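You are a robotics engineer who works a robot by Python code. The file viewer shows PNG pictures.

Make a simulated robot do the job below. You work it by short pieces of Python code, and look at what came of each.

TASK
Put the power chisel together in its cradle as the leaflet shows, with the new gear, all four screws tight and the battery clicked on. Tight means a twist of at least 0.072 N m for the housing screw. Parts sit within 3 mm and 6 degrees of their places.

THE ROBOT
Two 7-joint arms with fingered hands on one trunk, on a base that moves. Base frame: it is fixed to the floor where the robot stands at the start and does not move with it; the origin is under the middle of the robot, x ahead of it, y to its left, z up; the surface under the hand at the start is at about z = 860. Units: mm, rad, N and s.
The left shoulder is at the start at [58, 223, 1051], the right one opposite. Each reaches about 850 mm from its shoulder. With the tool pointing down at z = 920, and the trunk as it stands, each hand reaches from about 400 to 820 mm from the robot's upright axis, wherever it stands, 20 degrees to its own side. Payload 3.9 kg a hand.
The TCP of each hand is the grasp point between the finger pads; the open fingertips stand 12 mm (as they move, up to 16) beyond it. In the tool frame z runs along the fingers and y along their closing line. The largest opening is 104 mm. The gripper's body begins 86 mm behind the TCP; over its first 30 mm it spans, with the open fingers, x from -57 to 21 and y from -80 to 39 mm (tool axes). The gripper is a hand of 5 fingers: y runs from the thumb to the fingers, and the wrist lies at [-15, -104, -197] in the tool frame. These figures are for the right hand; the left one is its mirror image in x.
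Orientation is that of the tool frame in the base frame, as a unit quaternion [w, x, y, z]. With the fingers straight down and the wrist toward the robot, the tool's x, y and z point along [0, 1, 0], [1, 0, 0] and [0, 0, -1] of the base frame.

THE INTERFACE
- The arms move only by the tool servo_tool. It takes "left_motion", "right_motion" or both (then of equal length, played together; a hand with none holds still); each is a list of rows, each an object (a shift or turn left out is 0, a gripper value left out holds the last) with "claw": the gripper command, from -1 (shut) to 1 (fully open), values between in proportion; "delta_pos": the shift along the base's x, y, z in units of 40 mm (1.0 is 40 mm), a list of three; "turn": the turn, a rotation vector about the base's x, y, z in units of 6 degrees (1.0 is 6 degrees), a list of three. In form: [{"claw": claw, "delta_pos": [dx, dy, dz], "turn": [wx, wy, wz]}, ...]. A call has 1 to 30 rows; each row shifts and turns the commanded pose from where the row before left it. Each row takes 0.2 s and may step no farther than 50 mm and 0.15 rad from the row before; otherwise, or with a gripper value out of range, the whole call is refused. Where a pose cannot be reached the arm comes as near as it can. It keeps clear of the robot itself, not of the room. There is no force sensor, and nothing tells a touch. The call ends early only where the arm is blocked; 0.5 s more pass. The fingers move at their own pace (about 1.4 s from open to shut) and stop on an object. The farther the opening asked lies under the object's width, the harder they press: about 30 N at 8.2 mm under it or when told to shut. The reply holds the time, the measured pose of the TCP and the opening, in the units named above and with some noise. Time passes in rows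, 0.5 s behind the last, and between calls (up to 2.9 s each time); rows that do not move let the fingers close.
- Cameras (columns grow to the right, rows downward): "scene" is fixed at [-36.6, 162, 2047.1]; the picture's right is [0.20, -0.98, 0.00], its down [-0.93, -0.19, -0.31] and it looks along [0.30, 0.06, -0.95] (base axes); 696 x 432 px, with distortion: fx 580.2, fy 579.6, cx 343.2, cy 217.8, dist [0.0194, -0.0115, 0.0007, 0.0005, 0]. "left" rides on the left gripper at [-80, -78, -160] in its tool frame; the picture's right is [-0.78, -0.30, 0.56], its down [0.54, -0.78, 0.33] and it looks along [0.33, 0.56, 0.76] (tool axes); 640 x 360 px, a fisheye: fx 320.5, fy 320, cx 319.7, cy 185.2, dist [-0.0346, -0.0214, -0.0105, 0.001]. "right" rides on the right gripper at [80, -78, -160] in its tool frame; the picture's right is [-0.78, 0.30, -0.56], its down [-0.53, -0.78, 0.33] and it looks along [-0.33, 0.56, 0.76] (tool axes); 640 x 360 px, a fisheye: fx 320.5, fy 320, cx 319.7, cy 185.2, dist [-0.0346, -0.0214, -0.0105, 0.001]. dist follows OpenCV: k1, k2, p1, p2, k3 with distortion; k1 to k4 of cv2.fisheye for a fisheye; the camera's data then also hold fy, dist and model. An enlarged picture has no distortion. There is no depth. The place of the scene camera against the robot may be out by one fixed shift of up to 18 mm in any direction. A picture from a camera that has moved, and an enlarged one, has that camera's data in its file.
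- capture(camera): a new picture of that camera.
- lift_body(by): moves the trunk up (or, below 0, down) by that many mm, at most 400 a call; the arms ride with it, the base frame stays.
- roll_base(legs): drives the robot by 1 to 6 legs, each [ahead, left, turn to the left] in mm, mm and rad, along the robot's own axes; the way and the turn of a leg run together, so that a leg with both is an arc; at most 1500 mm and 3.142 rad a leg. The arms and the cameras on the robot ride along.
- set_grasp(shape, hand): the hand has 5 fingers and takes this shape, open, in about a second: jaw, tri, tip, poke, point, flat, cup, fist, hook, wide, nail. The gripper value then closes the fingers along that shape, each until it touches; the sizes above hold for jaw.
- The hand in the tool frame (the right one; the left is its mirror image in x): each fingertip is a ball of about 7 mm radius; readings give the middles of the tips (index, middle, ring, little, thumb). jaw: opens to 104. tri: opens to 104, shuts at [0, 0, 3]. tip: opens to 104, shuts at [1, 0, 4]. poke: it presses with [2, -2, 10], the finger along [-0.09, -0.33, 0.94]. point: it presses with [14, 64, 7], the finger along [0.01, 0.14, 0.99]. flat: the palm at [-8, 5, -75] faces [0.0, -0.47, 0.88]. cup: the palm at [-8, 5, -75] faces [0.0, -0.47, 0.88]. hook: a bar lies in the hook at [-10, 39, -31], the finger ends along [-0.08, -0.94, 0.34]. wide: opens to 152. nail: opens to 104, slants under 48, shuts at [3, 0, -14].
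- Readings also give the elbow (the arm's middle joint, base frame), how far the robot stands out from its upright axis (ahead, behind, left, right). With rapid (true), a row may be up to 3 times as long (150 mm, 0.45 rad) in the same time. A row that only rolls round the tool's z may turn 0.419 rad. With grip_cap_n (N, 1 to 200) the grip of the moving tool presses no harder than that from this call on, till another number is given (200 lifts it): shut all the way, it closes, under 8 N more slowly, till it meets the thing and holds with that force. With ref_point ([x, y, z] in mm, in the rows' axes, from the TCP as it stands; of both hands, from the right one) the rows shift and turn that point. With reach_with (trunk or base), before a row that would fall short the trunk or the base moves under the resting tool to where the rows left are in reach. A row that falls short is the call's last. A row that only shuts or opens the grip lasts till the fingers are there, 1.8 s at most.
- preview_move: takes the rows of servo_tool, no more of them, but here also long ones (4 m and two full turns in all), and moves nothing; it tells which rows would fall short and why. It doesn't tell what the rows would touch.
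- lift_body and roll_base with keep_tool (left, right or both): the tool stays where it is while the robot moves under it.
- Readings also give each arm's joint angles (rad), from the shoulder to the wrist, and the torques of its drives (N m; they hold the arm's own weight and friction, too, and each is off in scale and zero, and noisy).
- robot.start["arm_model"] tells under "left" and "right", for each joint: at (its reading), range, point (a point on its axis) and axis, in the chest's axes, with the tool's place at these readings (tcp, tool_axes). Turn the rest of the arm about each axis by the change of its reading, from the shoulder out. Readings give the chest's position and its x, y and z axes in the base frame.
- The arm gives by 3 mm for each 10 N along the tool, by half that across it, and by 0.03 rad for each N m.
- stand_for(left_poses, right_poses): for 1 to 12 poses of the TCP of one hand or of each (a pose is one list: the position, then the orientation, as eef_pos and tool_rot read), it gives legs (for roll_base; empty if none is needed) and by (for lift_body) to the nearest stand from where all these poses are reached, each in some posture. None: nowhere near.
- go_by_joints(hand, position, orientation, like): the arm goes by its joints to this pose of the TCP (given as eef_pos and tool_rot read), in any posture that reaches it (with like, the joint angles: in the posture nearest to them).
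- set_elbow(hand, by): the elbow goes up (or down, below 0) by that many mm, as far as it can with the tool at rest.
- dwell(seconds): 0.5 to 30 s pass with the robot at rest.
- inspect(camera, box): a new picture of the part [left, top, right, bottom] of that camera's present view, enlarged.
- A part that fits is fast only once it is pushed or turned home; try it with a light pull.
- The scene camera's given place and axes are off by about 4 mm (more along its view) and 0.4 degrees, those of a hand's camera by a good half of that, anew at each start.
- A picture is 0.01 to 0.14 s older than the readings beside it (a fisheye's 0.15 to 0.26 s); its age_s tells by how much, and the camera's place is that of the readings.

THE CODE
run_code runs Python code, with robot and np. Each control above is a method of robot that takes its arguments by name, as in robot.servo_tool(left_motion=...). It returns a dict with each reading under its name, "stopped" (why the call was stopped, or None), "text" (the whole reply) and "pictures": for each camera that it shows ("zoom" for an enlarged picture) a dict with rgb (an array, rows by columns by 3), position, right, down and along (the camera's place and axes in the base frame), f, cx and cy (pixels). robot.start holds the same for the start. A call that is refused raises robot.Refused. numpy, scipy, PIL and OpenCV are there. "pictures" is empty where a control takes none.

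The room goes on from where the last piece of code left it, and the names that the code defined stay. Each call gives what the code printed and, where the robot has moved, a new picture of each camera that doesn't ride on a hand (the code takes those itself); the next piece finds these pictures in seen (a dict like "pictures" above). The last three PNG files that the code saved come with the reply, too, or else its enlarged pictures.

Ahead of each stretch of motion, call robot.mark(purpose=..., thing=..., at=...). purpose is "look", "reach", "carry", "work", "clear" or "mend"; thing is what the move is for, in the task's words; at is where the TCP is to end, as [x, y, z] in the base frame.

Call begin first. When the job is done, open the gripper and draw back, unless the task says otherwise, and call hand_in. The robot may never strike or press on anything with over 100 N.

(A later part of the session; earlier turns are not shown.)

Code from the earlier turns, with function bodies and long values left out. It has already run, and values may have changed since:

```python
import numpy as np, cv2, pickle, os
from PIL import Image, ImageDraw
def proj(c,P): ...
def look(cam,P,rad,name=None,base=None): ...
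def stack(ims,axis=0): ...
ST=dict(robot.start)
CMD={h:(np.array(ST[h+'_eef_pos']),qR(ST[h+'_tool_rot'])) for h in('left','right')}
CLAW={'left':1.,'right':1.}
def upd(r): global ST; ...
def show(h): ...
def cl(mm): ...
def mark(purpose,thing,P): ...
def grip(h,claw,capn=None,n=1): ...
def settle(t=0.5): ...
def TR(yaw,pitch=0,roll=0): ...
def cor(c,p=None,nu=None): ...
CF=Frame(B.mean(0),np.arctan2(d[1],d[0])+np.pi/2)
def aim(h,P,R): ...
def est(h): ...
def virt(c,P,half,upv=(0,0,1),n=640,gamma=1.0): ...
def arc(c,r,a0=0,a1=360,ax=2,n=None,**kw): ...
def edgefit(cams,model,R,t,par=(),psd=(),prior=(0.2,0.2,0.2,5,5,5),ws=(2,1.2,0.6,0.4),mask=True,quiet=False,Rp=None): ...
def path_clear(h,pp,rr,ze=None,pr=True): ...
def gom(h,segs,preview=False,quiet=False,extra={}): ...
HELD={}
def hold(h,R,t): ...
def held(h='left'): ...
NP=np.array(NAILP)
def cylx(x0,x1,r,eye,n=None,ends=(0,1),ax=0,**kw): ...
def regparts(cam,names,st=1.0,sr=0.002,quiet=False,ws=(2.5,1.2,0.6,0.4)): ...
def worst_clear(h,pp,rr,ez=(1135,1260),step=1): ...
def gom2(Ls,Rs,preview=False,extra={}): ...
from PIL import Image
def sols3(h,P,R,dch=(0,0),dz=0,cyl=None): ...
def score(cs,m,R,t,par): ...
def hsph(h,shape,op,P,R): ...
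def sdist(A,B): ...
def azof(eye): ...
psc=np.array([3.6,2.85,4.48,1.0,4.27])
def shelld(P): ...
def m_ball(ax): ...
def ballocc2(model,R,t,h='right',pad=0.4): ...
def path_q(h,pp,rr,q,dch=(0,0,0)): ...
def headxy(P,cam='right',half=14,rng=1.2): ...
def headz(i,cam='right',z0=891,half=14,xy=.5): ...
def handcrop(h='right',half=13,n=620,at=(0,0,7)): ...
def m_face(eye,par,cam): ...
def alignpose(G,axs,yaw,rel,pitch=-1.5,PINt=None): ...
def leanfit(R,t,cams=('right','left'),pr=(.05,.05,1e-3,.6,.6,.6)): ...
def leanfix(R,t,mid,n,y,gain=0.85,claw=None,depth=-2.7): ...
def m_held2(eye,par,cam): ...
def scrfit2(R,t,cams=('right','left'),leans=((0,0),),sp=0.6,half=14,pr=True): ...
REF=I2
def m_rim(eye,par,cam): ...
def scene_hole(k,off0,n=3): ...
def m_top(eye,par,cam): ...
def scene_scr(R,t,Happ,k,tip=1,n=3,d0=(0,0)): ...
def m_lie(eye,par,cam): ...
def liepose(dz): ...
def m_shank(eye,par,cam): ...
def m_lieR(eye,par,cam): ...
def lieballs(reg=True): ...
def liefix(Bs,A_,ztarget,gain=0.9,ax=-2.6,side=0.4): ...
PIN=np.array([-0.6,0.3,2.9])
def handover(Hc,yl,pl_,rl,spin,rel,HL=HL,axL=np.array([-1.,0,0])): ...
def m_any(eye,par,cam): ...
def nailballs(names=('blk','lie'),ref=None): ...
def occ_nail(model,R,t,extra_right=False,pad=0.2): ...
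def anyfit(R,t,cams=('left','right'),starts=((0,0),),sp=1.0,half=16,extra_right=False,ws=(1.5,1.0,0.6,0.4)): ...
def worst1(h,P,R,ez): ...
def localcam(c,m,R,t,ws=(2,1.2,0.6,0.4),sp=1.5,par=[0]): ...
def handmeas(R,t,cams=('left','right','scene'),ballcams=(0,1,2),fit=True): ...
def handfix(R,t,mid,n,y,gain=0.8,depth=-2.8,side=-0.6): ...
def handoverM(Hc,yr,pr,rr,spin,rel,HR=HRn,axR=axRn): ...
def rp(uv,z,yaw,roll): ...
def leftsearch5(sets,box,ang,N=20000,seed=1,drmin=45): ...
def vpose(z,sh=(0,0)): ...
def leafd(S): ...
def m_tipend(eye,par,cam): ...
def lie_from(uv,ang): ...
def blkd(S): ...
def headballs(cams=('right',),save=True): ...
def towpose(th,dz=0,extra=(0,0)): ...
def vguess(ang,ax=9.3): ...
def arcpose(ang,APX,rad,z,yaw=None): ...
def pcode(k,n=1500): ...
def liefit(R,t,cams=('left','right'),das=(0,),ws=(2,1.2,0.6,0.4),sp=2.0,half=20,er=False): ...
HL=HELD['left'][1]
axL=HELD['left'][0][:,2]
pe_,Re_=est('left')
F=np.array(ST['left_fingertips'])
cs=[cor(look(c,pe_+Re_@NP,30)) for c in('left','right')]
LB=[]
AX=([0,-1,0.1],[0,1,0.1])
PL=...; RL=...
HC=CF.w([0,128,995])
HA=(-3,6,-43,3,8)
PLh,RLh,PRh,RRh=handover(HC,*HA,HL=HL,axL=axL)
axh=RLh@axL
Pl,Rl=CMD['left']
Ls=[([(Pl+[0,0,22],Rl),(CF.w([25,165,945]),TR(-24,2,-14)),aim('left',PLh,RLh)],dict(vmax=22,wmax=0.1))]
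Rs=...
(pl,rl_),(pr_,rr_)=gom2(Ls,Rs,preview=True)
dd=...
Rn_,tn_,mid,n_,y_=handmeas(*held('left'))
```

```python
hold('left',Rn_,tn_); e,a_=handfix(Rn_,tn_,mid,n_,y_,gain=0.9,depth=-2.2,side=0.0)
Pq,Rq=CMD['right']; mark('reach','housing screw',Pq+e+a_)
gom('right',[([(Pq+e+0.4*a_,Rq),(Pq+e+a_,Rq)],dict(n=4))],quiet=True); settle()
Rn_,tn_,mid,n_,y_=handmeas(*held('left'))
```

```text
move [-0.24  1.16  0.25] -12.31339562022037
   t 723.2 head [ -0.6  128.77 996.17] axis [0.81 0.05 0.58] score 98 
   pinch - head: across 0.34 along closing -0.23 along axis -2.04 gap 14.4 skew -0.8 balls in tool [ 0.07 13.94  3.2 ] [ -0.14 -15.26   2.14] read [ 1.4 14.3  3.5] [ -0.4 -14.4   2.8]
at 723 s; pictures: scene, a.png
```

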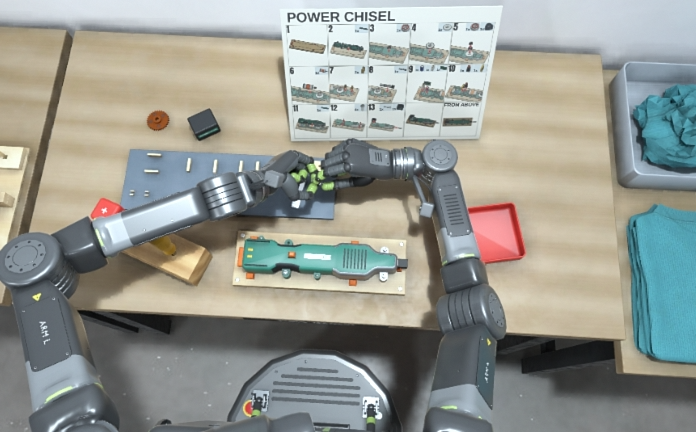

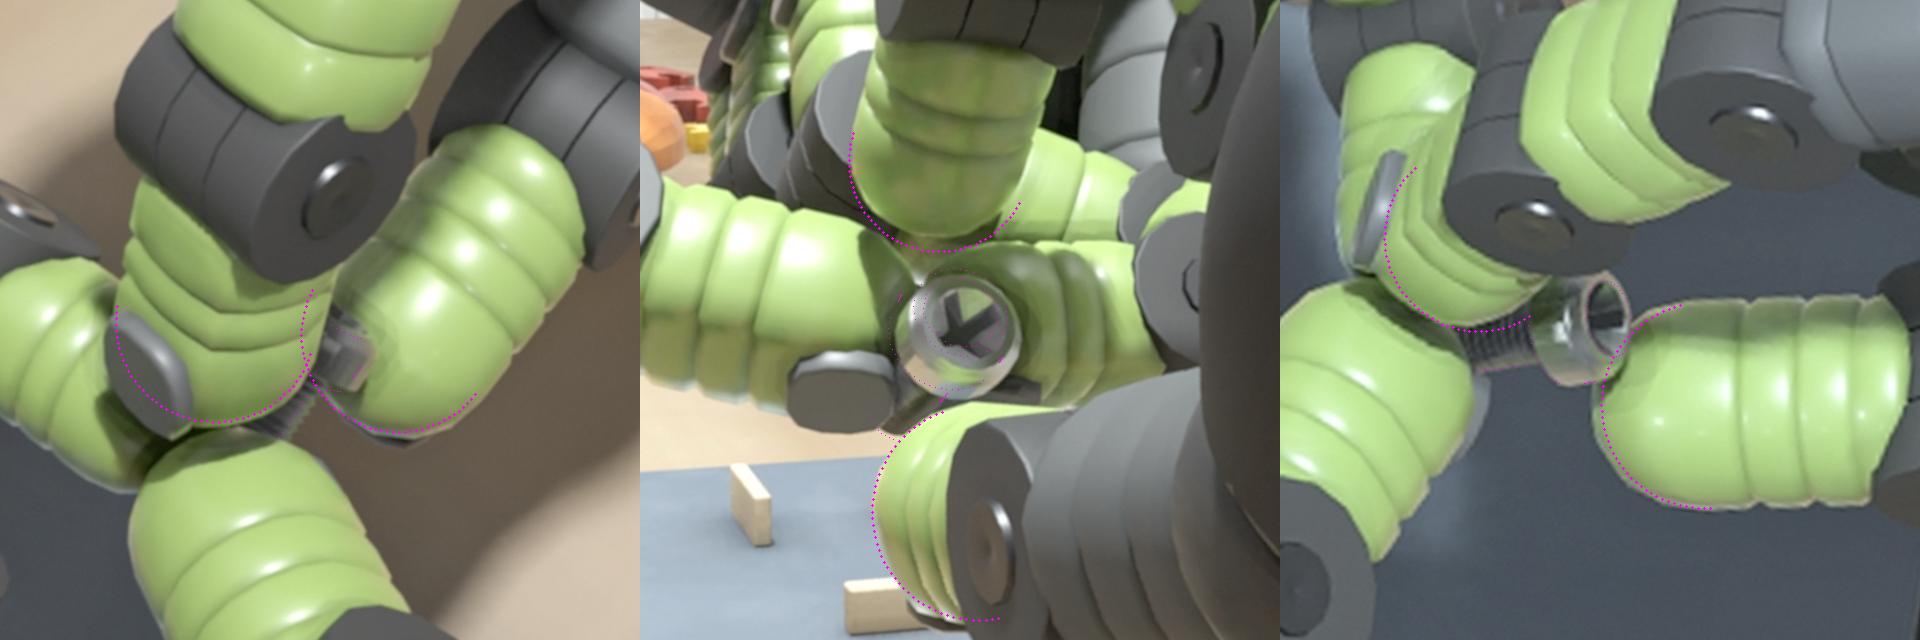

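```python
def m_head(eye,par,cam):
    ro,ri,rh,z1,z2=psc; a_=azof(eye); ce=eye[2]/np.linalg.norm(eye)
    E=[arc([0,0,-z2],rh,a_-80,a_+80,n=30),arc([0,0,0],ri,n=44,w=0.6)]+cylx(-z2+0.2,-z1-0.2,rh,eye,ax=2,ends=(),n=6)
    E+=[arc([0,0,-z1],rh,a_+105,a_+255,n=24)] if ce>0.72 else [arc([0,0,0],ro,a_+110,a_+250,n=20)]
    return E
def handmeas2(R,t,gap=None):
    pe_,Re_=est('right'); F=np.array(ST['right_fingertips']); C=pe_+Re_@PIN; AX=([0,-0.4,0.9],[0,0.22,0.97])
    cr=cor(look('right',C,30)); cs_=cor(look('scene',C,34)); Bs=[]
    for f,ax,r in zip((F[0],F[4]),AX,(7.0,7.8)):
        _,tb,_=edgefit([cr],m_ball(Re_@np.array(ax)),np.eye(3),pe_+Re_@(f-[0.9,0,0]),[r],psd=[.02],prior=(1e-5,1e-5,1e-5,.5,.5,.5),ws=(2.0,1.2,0.6,0.4),mask=False,quiet=True); Bs.append(tb)
    def mb(eye,par,cam): return [dict(e,P=e['P']+b-C) for b,ax,r in zip(Bs,AX,(7.0,7.8)) for e in m_ball(Re_@np.array(ax))(eye+C-b,[r],cam)]
    _,tb,_=edgefit([cs_],mb,np.eye(3),C,[0],psd=[1],prior=(1e-5,1e-5,1e-5,2,2,2),ws=(3,2,1.2,0.6),mask=False,quiet=True); cs_=dict(cs_); cs_['position']=cs_['position']-(tb-C)
    best=None; m=occ_nail(m_head,R,t,True)
    for d in ((0,0),(1,0),(-1,0),(0,1),(0,-1)):
        Ra,ta,_=edgefit([cr,cs_],m,R,t+Re_@[d[0],d[1],0],[0],psd=[1],prior=(.02,.02,1e-4,1.5,1.5,1.5),ws=(1.2,0.7,0.4),mask=False,quiet=True); sc=score([cr,cs_],m,Ra,ta,[0])
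        if best is None or sc>best[0]: best=(sc,Ra,ta)
    sc,R,t=best; y=(Bs[0]-Bs[1])/np.linalg.norm(Bs[0]-Bs[1]); n=np.cross(y,R[:,2]); n/=np.linalg.norm(n); mid=(Bs[0]-7.0*y+Bs[1]+7.8*y)/2
    print('   t %.1f score %.0f pinch - head: across %.2f closing %.2f axis %.2f'%(ST['time'],sc,(mid-t)@n,(mid-t)@y,(mid-t)@R[:,2]),'gap %.1f'%(np.linalg.norm(Bs[0]-Bs[1])-14.8),'\n   head in tool',Re_.T@(t-pe_),Re_.T@R[:,2],'balls',Re_.T@(Bs[0]-pe_),Re_.T@(Bs[1]-pe_),'read',F[0],F[4],ST['right_opening'],'scene shift',tb-C)
    ims=[]
    for c in (cr,cs_):
        v=virt(c,(mid+t)/2,20,n=900,gamma=0.75); I=Image.fromarray(v['rgb']); d=ImageDraw.Draw(I)
        for e in mb(c['position']-C,[0],''):
            for x,y_ in proj(v,e['P']+C): d.ellipse([x-1,y_-1,x+1,y_+1],fill=(255,0,255))
        for e in m(R.T@(c['position']-t),[0],''):
            for x,y_ in proj(v,e['P']@R.T+t): d.ellipse([x-1,y_-1,x+1,y_+1],fill=(255,0,0))
        ims.append(I)
    stack(ims,1).save('a.png'); return R,t,mid,n,y
R2_,t2_,mid,n_,y_=handmeas2(Rn_,tn_)
```

```text
t 723.2 score 54 pinch - head: across 0.41 closing 0.45 axis -1.57 gap 15.1 
   head in tool [0.24 0.04 1.52] [ 0.15  0.02 -0.99] balls [-0.11 15.08  2.85] [ -0.69 -14.84   3.22] read [ 1.4 14.3  3.5] [ -0.4 -14.4   2.8] 14.3 scene shift [ 0.01 -0.8   0.19]
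at 723 s; pictures: a.png
```

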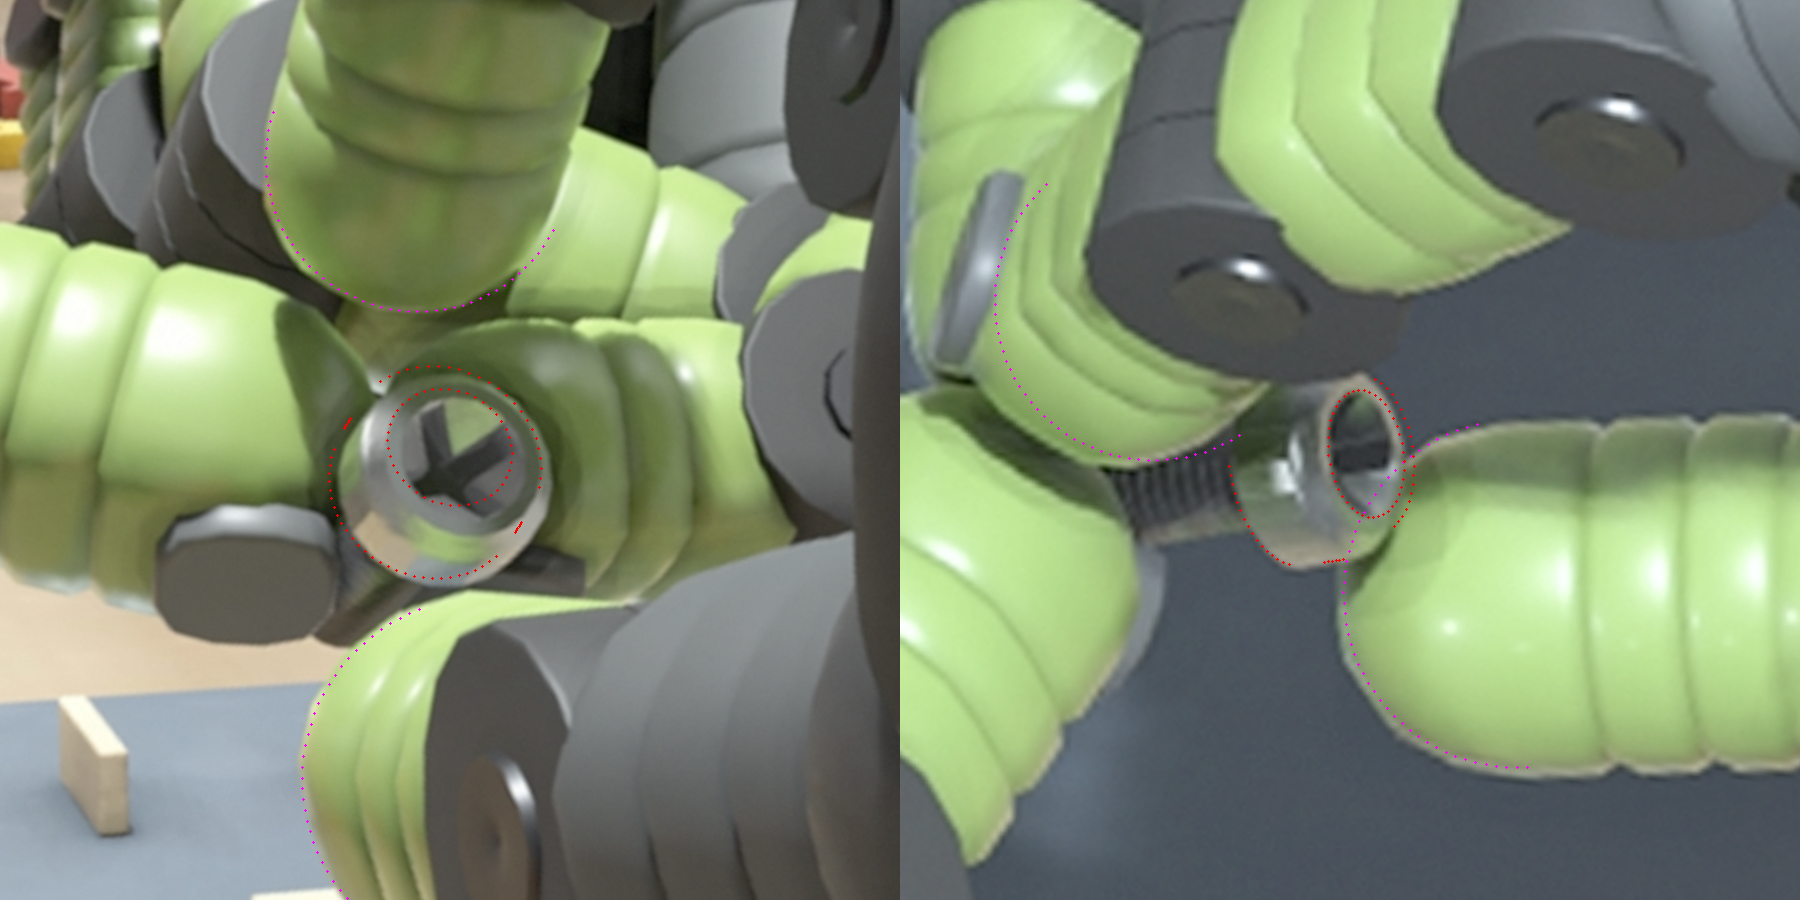

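```python
Pq,Rq=CMD['right']; pe_,Re_=est('right')
gom('right',[([(Pq-0.8*Rn_[:,2]-0.2*y_,Rq)],dict(n=1))]); settle()
regparts('right',['Lhn','Lhf','Ldf','boltFL','boltBL'])
R2_,t2_,mid,n_,y_=handmeas2(R2_,t2_-0.5*Re_[:,0])
```

```text
right t 723.7 uvz [ -1.35 129.51 996.1 ] yaw 83.31 err [-0.67  1.4   0.97] [-0.06  0.    0.23] open 14.3 tip stopped None
   q [ 0.84  0.26 -0.59  0.83  2.22 -1.46 -1.47] tau [16.21  1.45  3.81  4.58  1.03  0.    0.13] elbow [ 275. -123. 1048.]
   tips [[1.4, 14.3, 3.5], [-8.7, -4.2, -47.6], [-25.1, -7.5, -54.5], [-36.3, -9.0, -62.5], [-0.4, -14.4, 2.8]]
  right true [ -1.39 129.47 996.34] yaw 83.37 true-cmd [-0.71  1.36  1.2 ] Lhn 1/6 Lhf 121/121 Ldf 26/30 boltFL 0/5 boltBL 16/33
   t 724.2 score 43 pinch - head: across 0.05 closing 1.35 axis -2.20 gap 15.1 
   head in tool [-0.07 -0.85  0.84] [ 0.14  0.01 -0.99] balls [-0.1  15.1   2.85] [ -0.7  -14.84   3.22] read [ 1.4 14.3  3.5] [ -0.4 -14.4   2.8] 14.3 scene shift [ 0.05 -0.84  0.06]
at 724 s; pictures: scene, a.png
```

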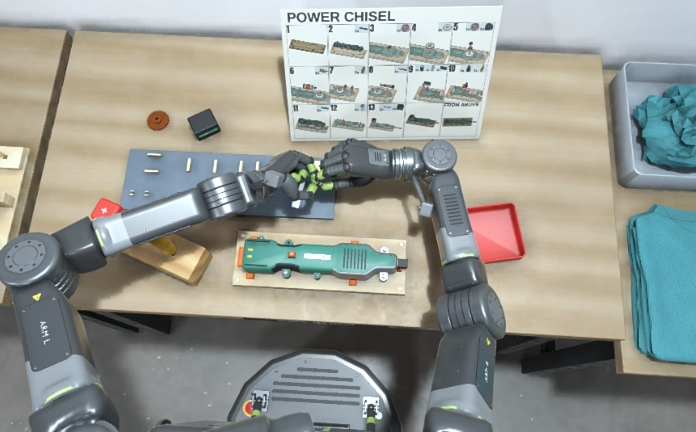

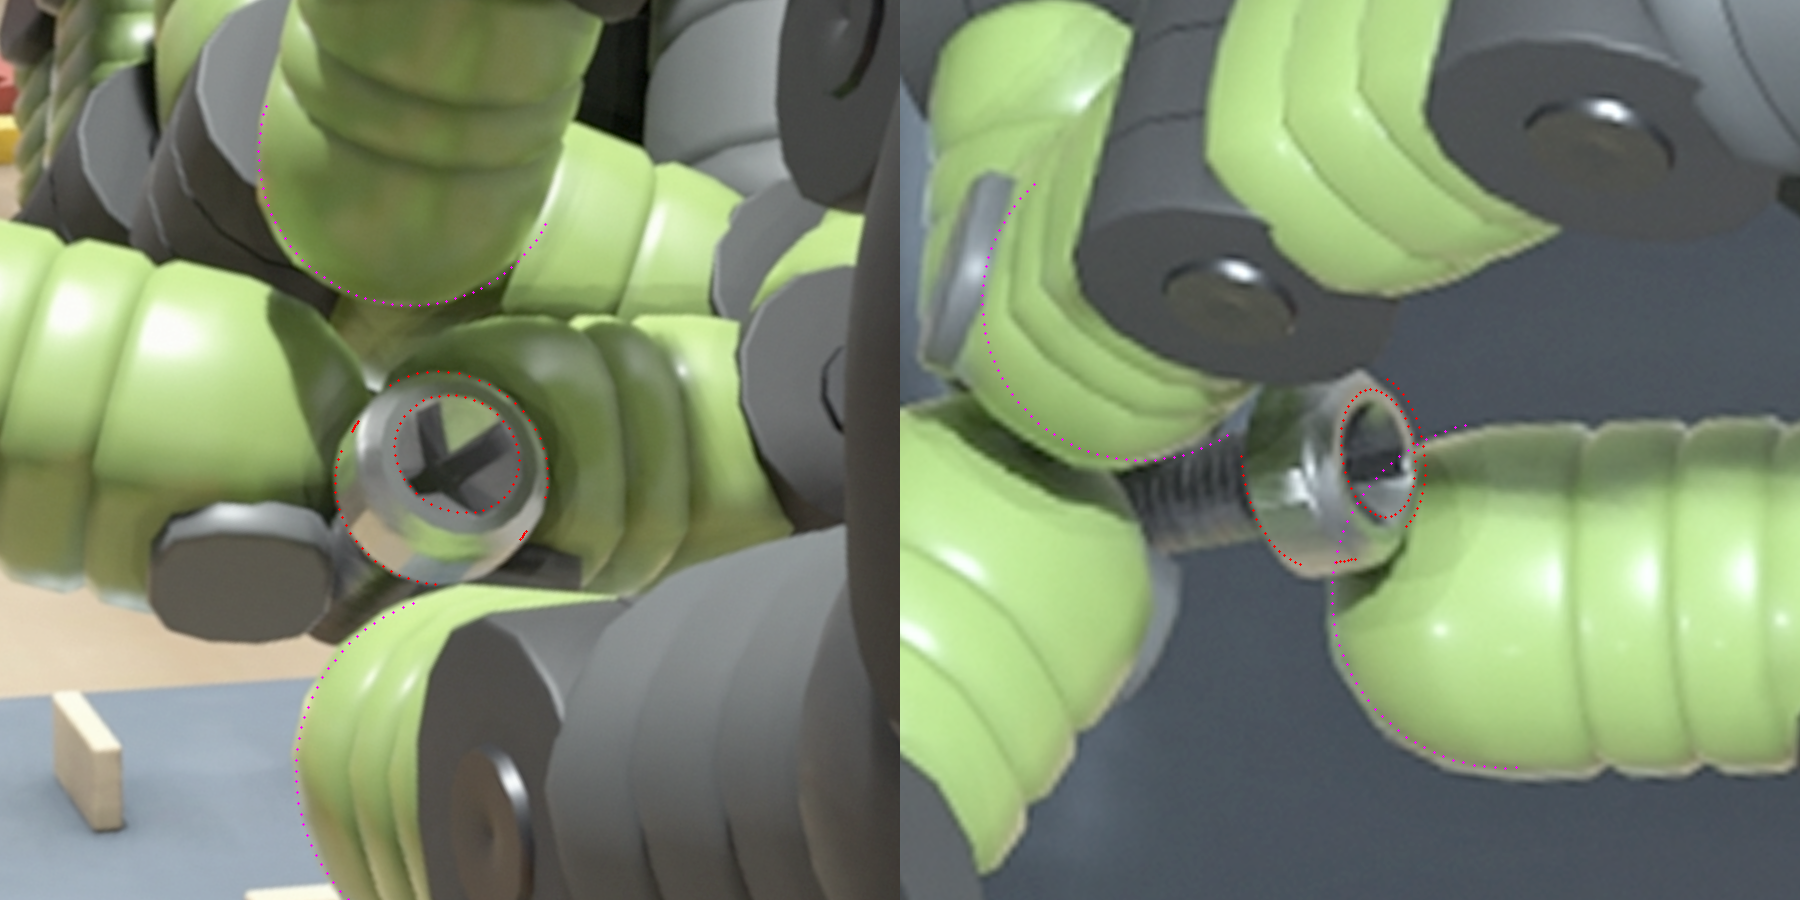

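```python
Pq,Rq=CMD['right']
gom('right',[([(Pq-1.1*y_,Rq)],dict(n=1))]); settle()
regparts('right',['Lhf','Ldf','boltBL'])
R2_,t2_,mid,n_,y_=handmeas2(R2_,t2_)
```

```text
right t 724.6 uvz [ -0.9  128.44 994.4 ] yaw 83.31 err [-0.83  0.38  0.18] [-0.06  0.    0.23] open 14.3 tip stopped None
   q [ 0.84  0.26 -0.59  0.83  2.22 -1.46 -1.47] tau [15.35  2.09  3.81  4.62  1.15 -0.06  0.05] elbow [ 274. -124. 1049.]
   tips [[1.4, 14.3, 3.5], [-8.7, -4.2, -47.6], [-25.1, -7.5, -54.5], [-36.3, -9.0, -62.5], [-0.4, -14.4, 2.8]]
  right true [ -0.55 128.77 995.17] yaw 83.47 true-cmd [-0.48  0.71  0.94] Lhf 121/121 Ldf 28/30 boltBL 20/32
   t 725.1 score 66 pinch - head: across -0.79 closing -0.47 axis -1.75 gap 15.0 
   head in tool [-0.94  0.99  1.18] [ 0.13  0.01 -0.99] balls [-0.12 15.05  2.87] [ -0.65 -14.79   3.17] read [ 1.4 14.3  3.5] [ -0.4 -14.4   2.8] 14.3 scene shift [ 0.03 -1.06  0.16]
at 725 s; pictures: scene, a.png
```

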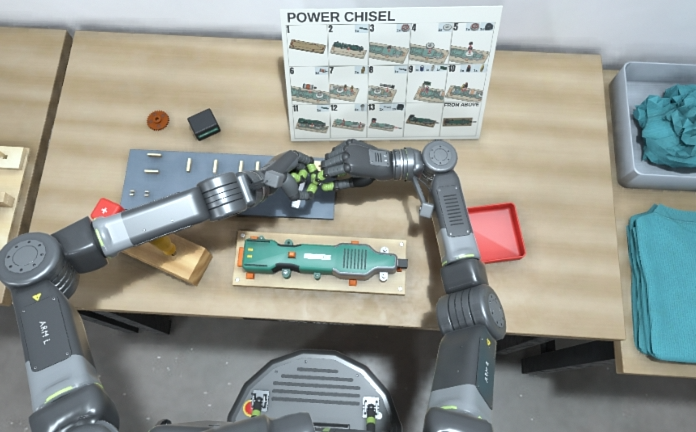

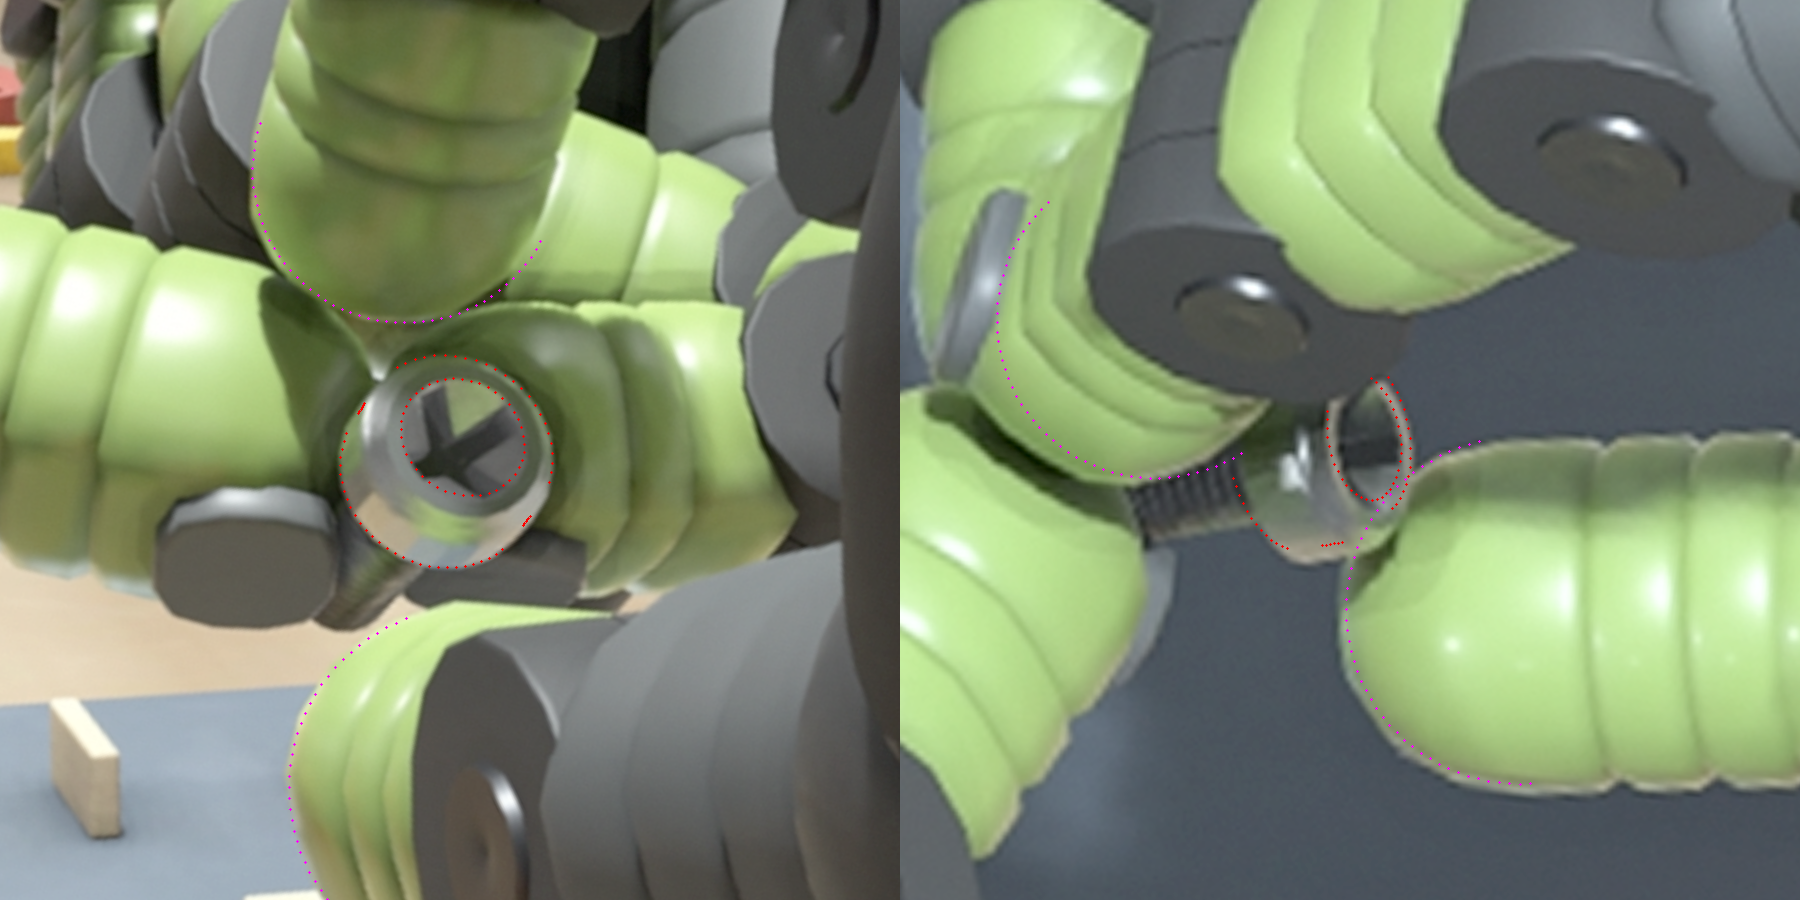

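```python
Pq,Rq=CMD['right']
gom('right',[([(Pq+0.6*n_-0.6*R2_[:,2]+0.1*y_,Rq)],dict(n=1))]); settle()
regparts('right',['Lhf','Ldf','boltBL'])
R2_,t2_,mid,n_,y_=handmeas2(R2_,t2_)
```

```text
right t 725.8 uvz [ -1.61 129.14 995.8 ] yaw 83.31 err [-0.98  0.53  1.89] [-0.06  0.    0.23] open 14.3 tip stopped None
   q [ 0.84  0.26 -0.59  0.82  2.22 -1.46 -1.47] tau [16.14  1.09  4.16  4.74  1.22 -0.14  0.12] elbow [ 275. -122. 1051.]
   tips [[1.4, 14.3, 3.5], [-8.7, -4.2, -47.6], [-25.1, -7.5, -54.5], [-36.3, -9.0, -62.5], [-0.4, -14.4, 2.8]]
  right true [ -0.98 129.39 994.65] yaw 83.47 true-cmd [-0.35  0.77  0.74] Lhf 121/121 Ldf 26/30 boltBL 19/30
   t 726.3 score 66 pinch - head: across 0.01 closing -1.07 axis -2.86 gap 13.9 
   head in tool [-0.12  1.05  0.43] [ 0.11  0.01 -0.99] balls [-0.28 13.93  3.34] [ -0.66 -14.8    3.17] read [ 1.4 14.3  3.5] [ -0.4 -14.4   2.8] 14.3 scene shift [-0.22 -0.81  0.62]
at 726 s; pictures: scene, a.png
```

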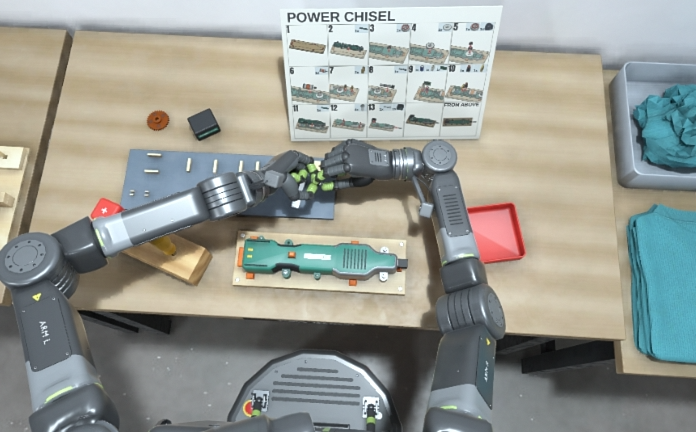

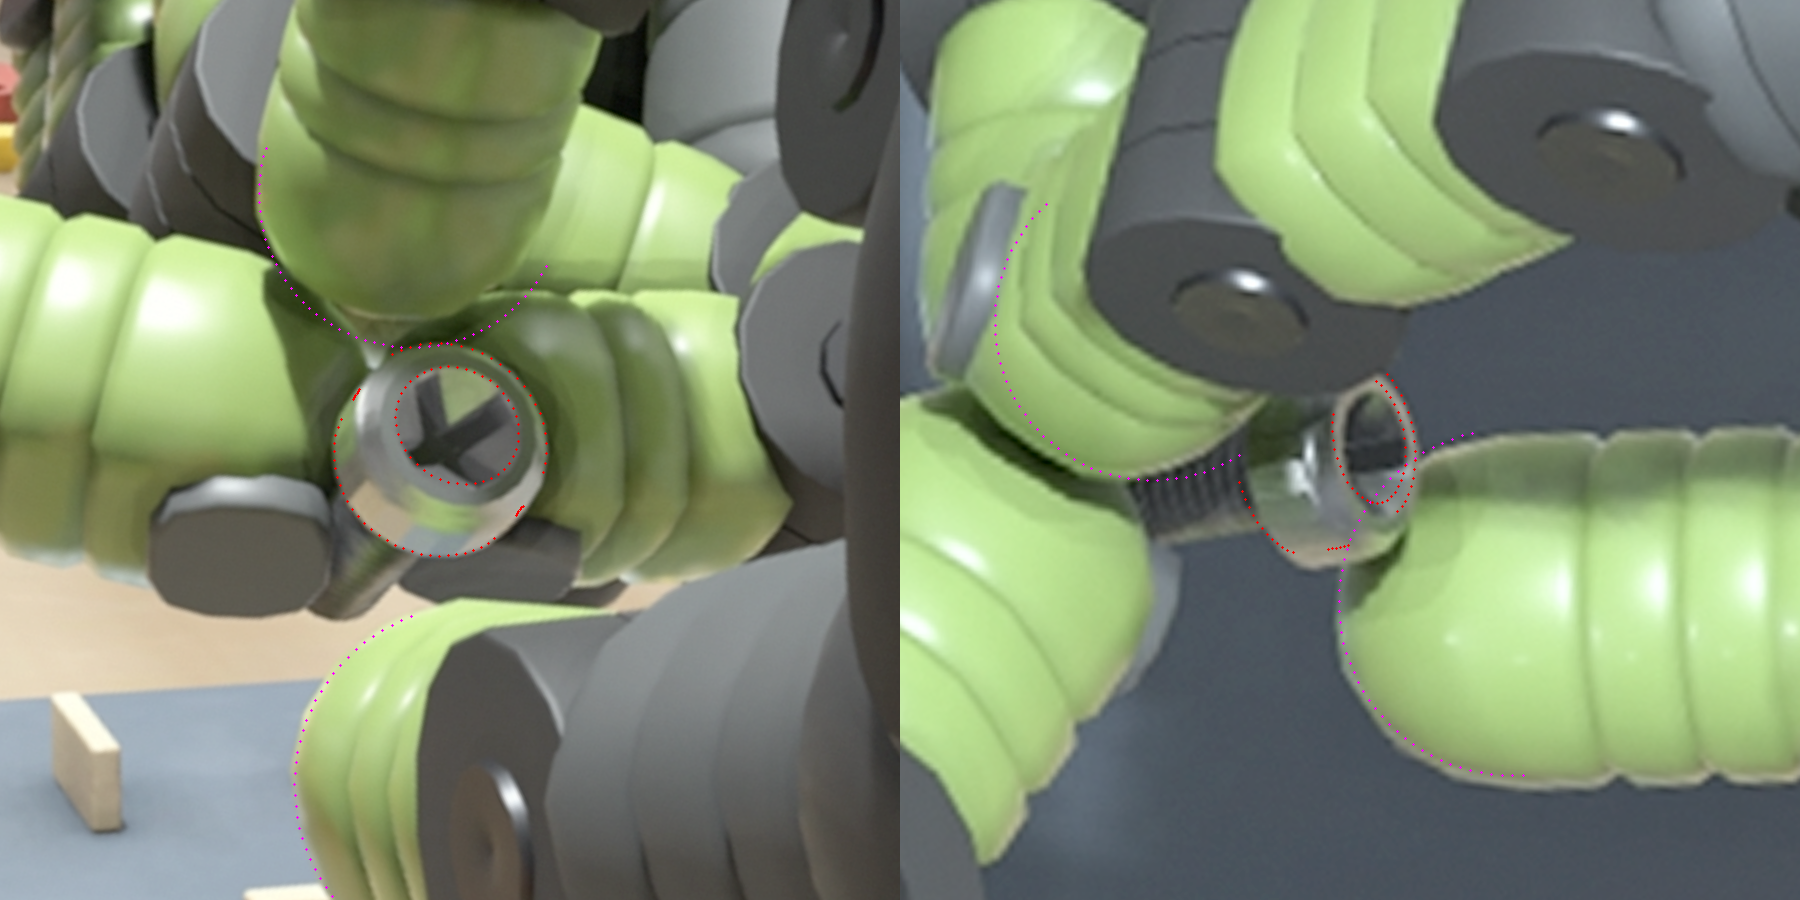

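```python
mark('reach','housing screw',CMD['right'][0])
grip('right',cl(9.0),12); settle(0.5); show('right')
R2_,t2_,mid,n_,y_=handmeas2(R2_,t2_); print(ST['left_fingertips'][0],ST['left_fingertips'][4])
stack([REF,handcrop()],1).save('b.png')
```

```text
right t 727.4 uvz [ -1.28 129.3  995.9 ] yaw 83.40 err [-0.65  0.68  1.99] [-0.11  0.01  0.38] open 11.7 tip stopped None
   q [ 0.84  0.26 -0.59  0.82  2.22 -1.46 -1.47] tau [14.62  1.8   3.19  4.83  1.02 -0.01  0.14] elbow [ 274. -123. 1051.]
   tips [[0.5, 9.2, 3.0], [-8.0, -4.0, -51.9], [-24.6, -6.7, -60.7], [-35.9, -7.6, -66.6], [-0.1, -8.4, 2.9]]
right t 727.9 uvz [ -1.28 129.3  995.9 ] yaw 83.31 err [-0.65  0.68  1.99] [-0.06  0.    0.23] open 9.8 tip stopped None
   q [ 0.84  0.26 -0.59  0.82  2.22 -1.46 -1.47] tau [14.63  2.09  3.25  4.92  0.96 -0.07  0.14] elbow [ 274. -123. 1051.]
   tips [[0.5, 9.2, 3.0], [-7.2, -3.3, -57.2], [-24.7, -5.4, -64.3], [-35.6, -5.5, -68.3], [-0.1, -8.4, 2.9]]
   t 727.9 score 6 pinch - head: across 0.61 closing 0.03 axis -2.77 gap 3.3 
   head in tool [0.97 0.58 0.66] [ 0.12  0.01 -0.99] balls [0.79 9.23 3.52] [-0.76 -8.77  3.14] read [0.5 9.2 3. ] [-0.1 -8.4  2.9] 9.8 scene shift [ 0.77 -1.38  0.48]
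[-3.9, 4.3, -14.5] [-2.5, -8.9, -15.4]
at 728 s; pictures: scene, a.png, b.png
```

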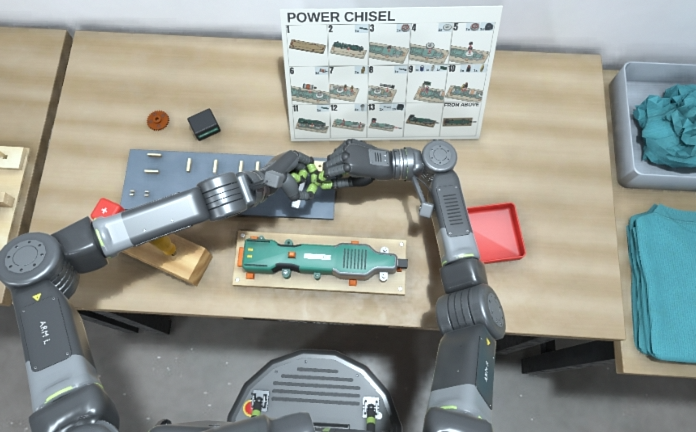

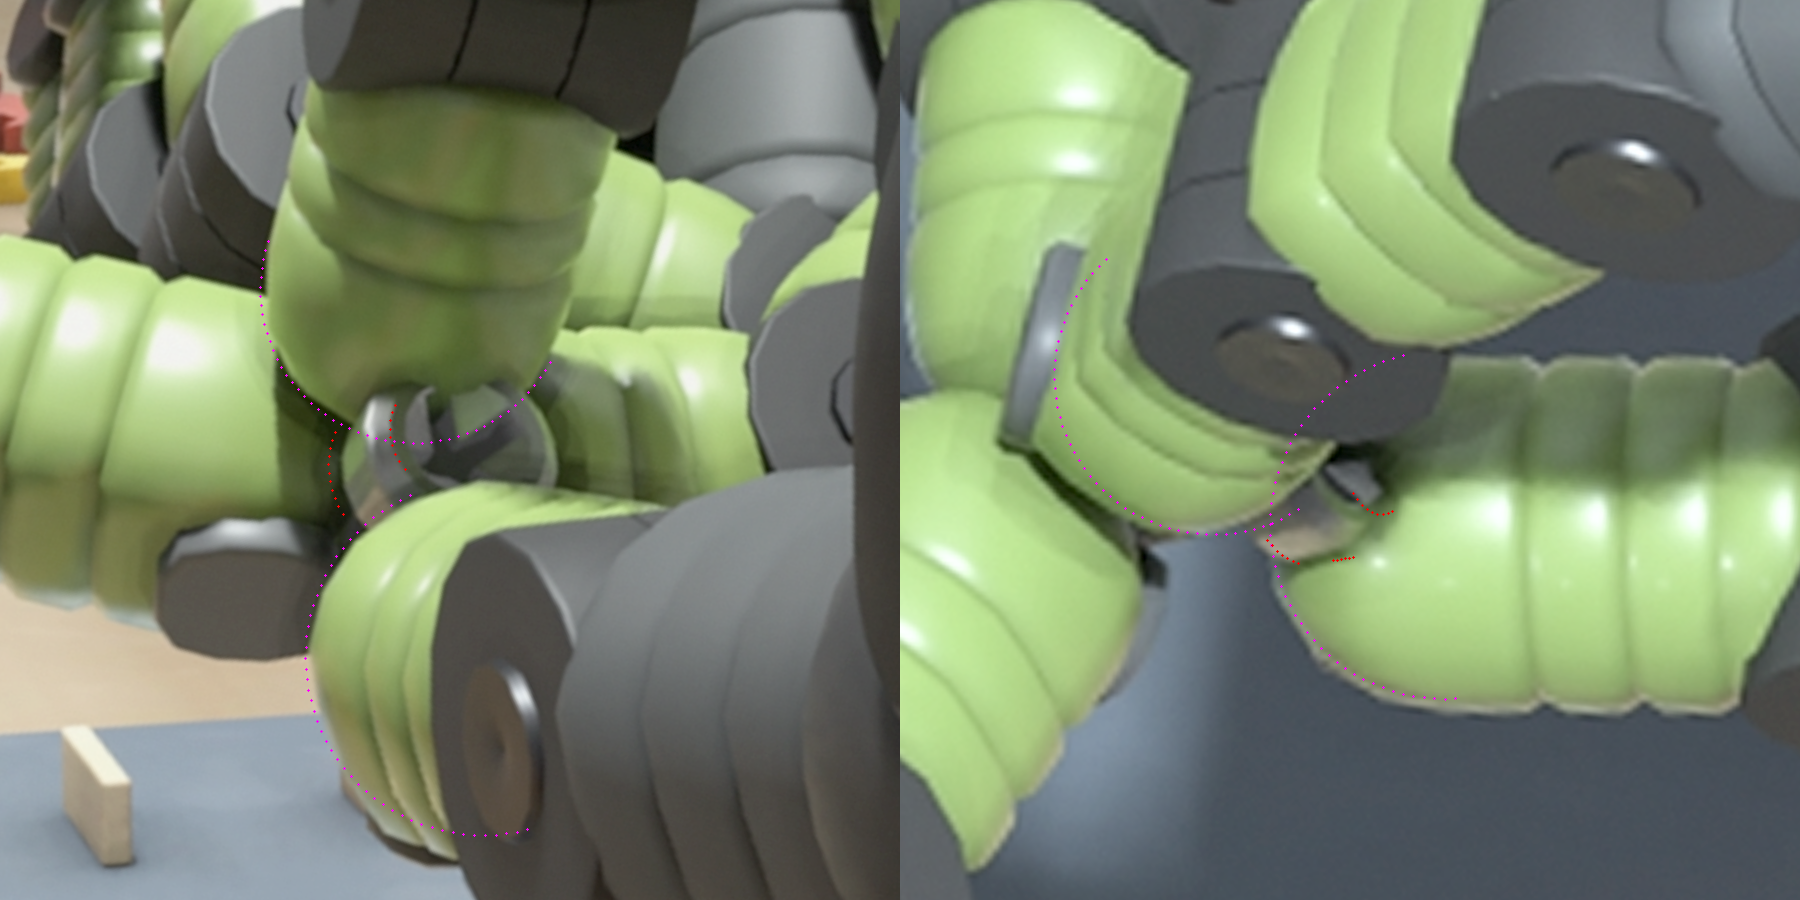

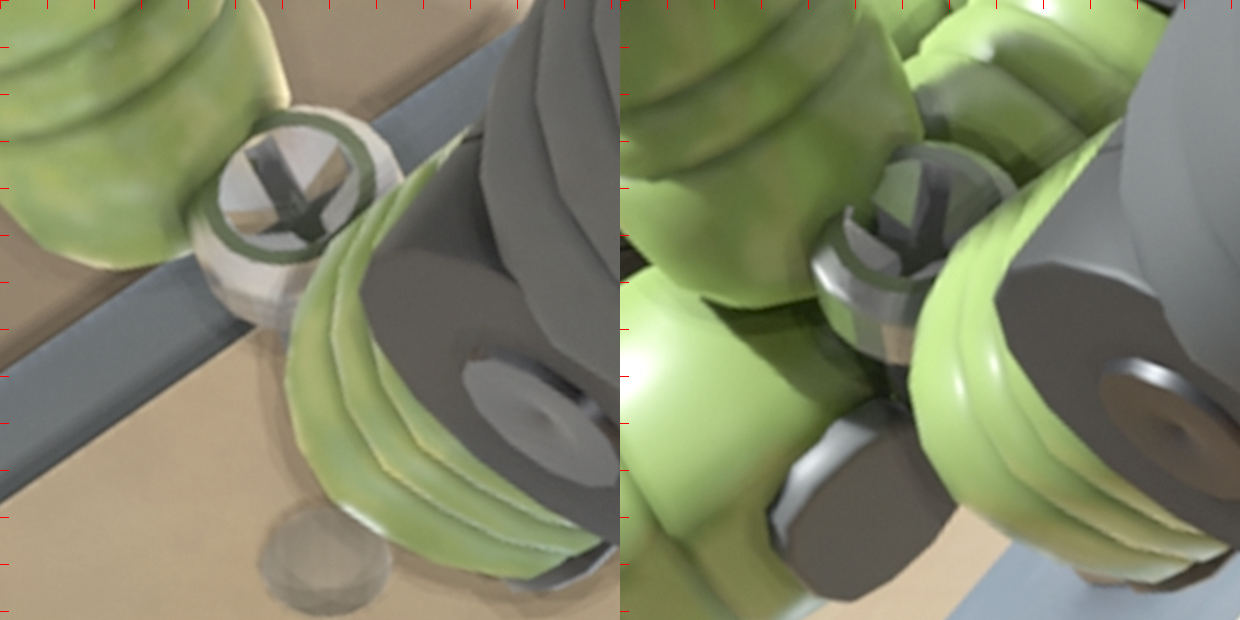

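```python
r=upd(robot.servo_tool(right_motion=[{'claw':-1.0}],grip_cap_n=3)); CLAW['right']=-1.0; show('right'); I0=handcrop(); settle(1.0); show('right')
R2_,t2_,mid,n_,y_=handmeas2(R2_,t2_); print(ST['left_fingertips'][0],ST['left_fingertips'][4])
stack([REF,I0,handcrop()],1).save('b.png')
```

```text
right t 728.6 uvz [ -1.18 129.28 995.9 ] yaw 83.40 err [-0.55  0.67  1.99] [-0.11  0.01  0.38] open 10.6 tip stopped None
   q [ 0.84  0.26 -0.59  0.82  2.22 -1.46 -1.47] tau [15.27  2.01  3.7   4.47  1.06  0.01  0.15] elbow [ 274. -123. 1051.]
   tips [[1.2, 10.5, 3.9], [-7.2, -3.3, -57.2], [-24.4, -4.1, -63.9], [-35.6, -5.5, -68.3], [1.1, -9.5, 2.0]]
right t 729.6 uvz [ -1.18 129.28 995.9 ] yaw 83.40 err [-0.55  0.67  1.99] [-0.11  0.01  0.38] open 9.8 tip stopped None
   q [ 0.84  0.26 -0.59  0.82  2.22 -1.46 -1.47] tau [15.18  1.56  3.37  4.27  0.95 -0.04  0.07] elbow [ 274. -123. 1051.]
   tips [[1.3, 11.6, 3.1], [-7.6, -3.8, -53.6], [-24.6, -7.1, -62.1], [-35.5, -7.0, -67.1], [-0.1, -10.1, 3.4]]
   t 729.6 score 16 pinch - head: across 0.27 closing -0.27 axis -2.11 gap 6.1 
   head in tool [0.36 0.9  1.45] [ 0.12  0.01 -0.99] balls [ 0.23 10.72  3.43] [ -0.59 -10.18   3.6 ] read [ 1.3 11.6  3.1] [ -0.1 -10.1   3.4] 9.8 scene shift [ 0.63 -1.28 -0.04]
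[-3.9, 4.3, -14.5] [-2.5, -8.9, -15.4]
at 730 s; pictures: scene, a.png, b.png
```

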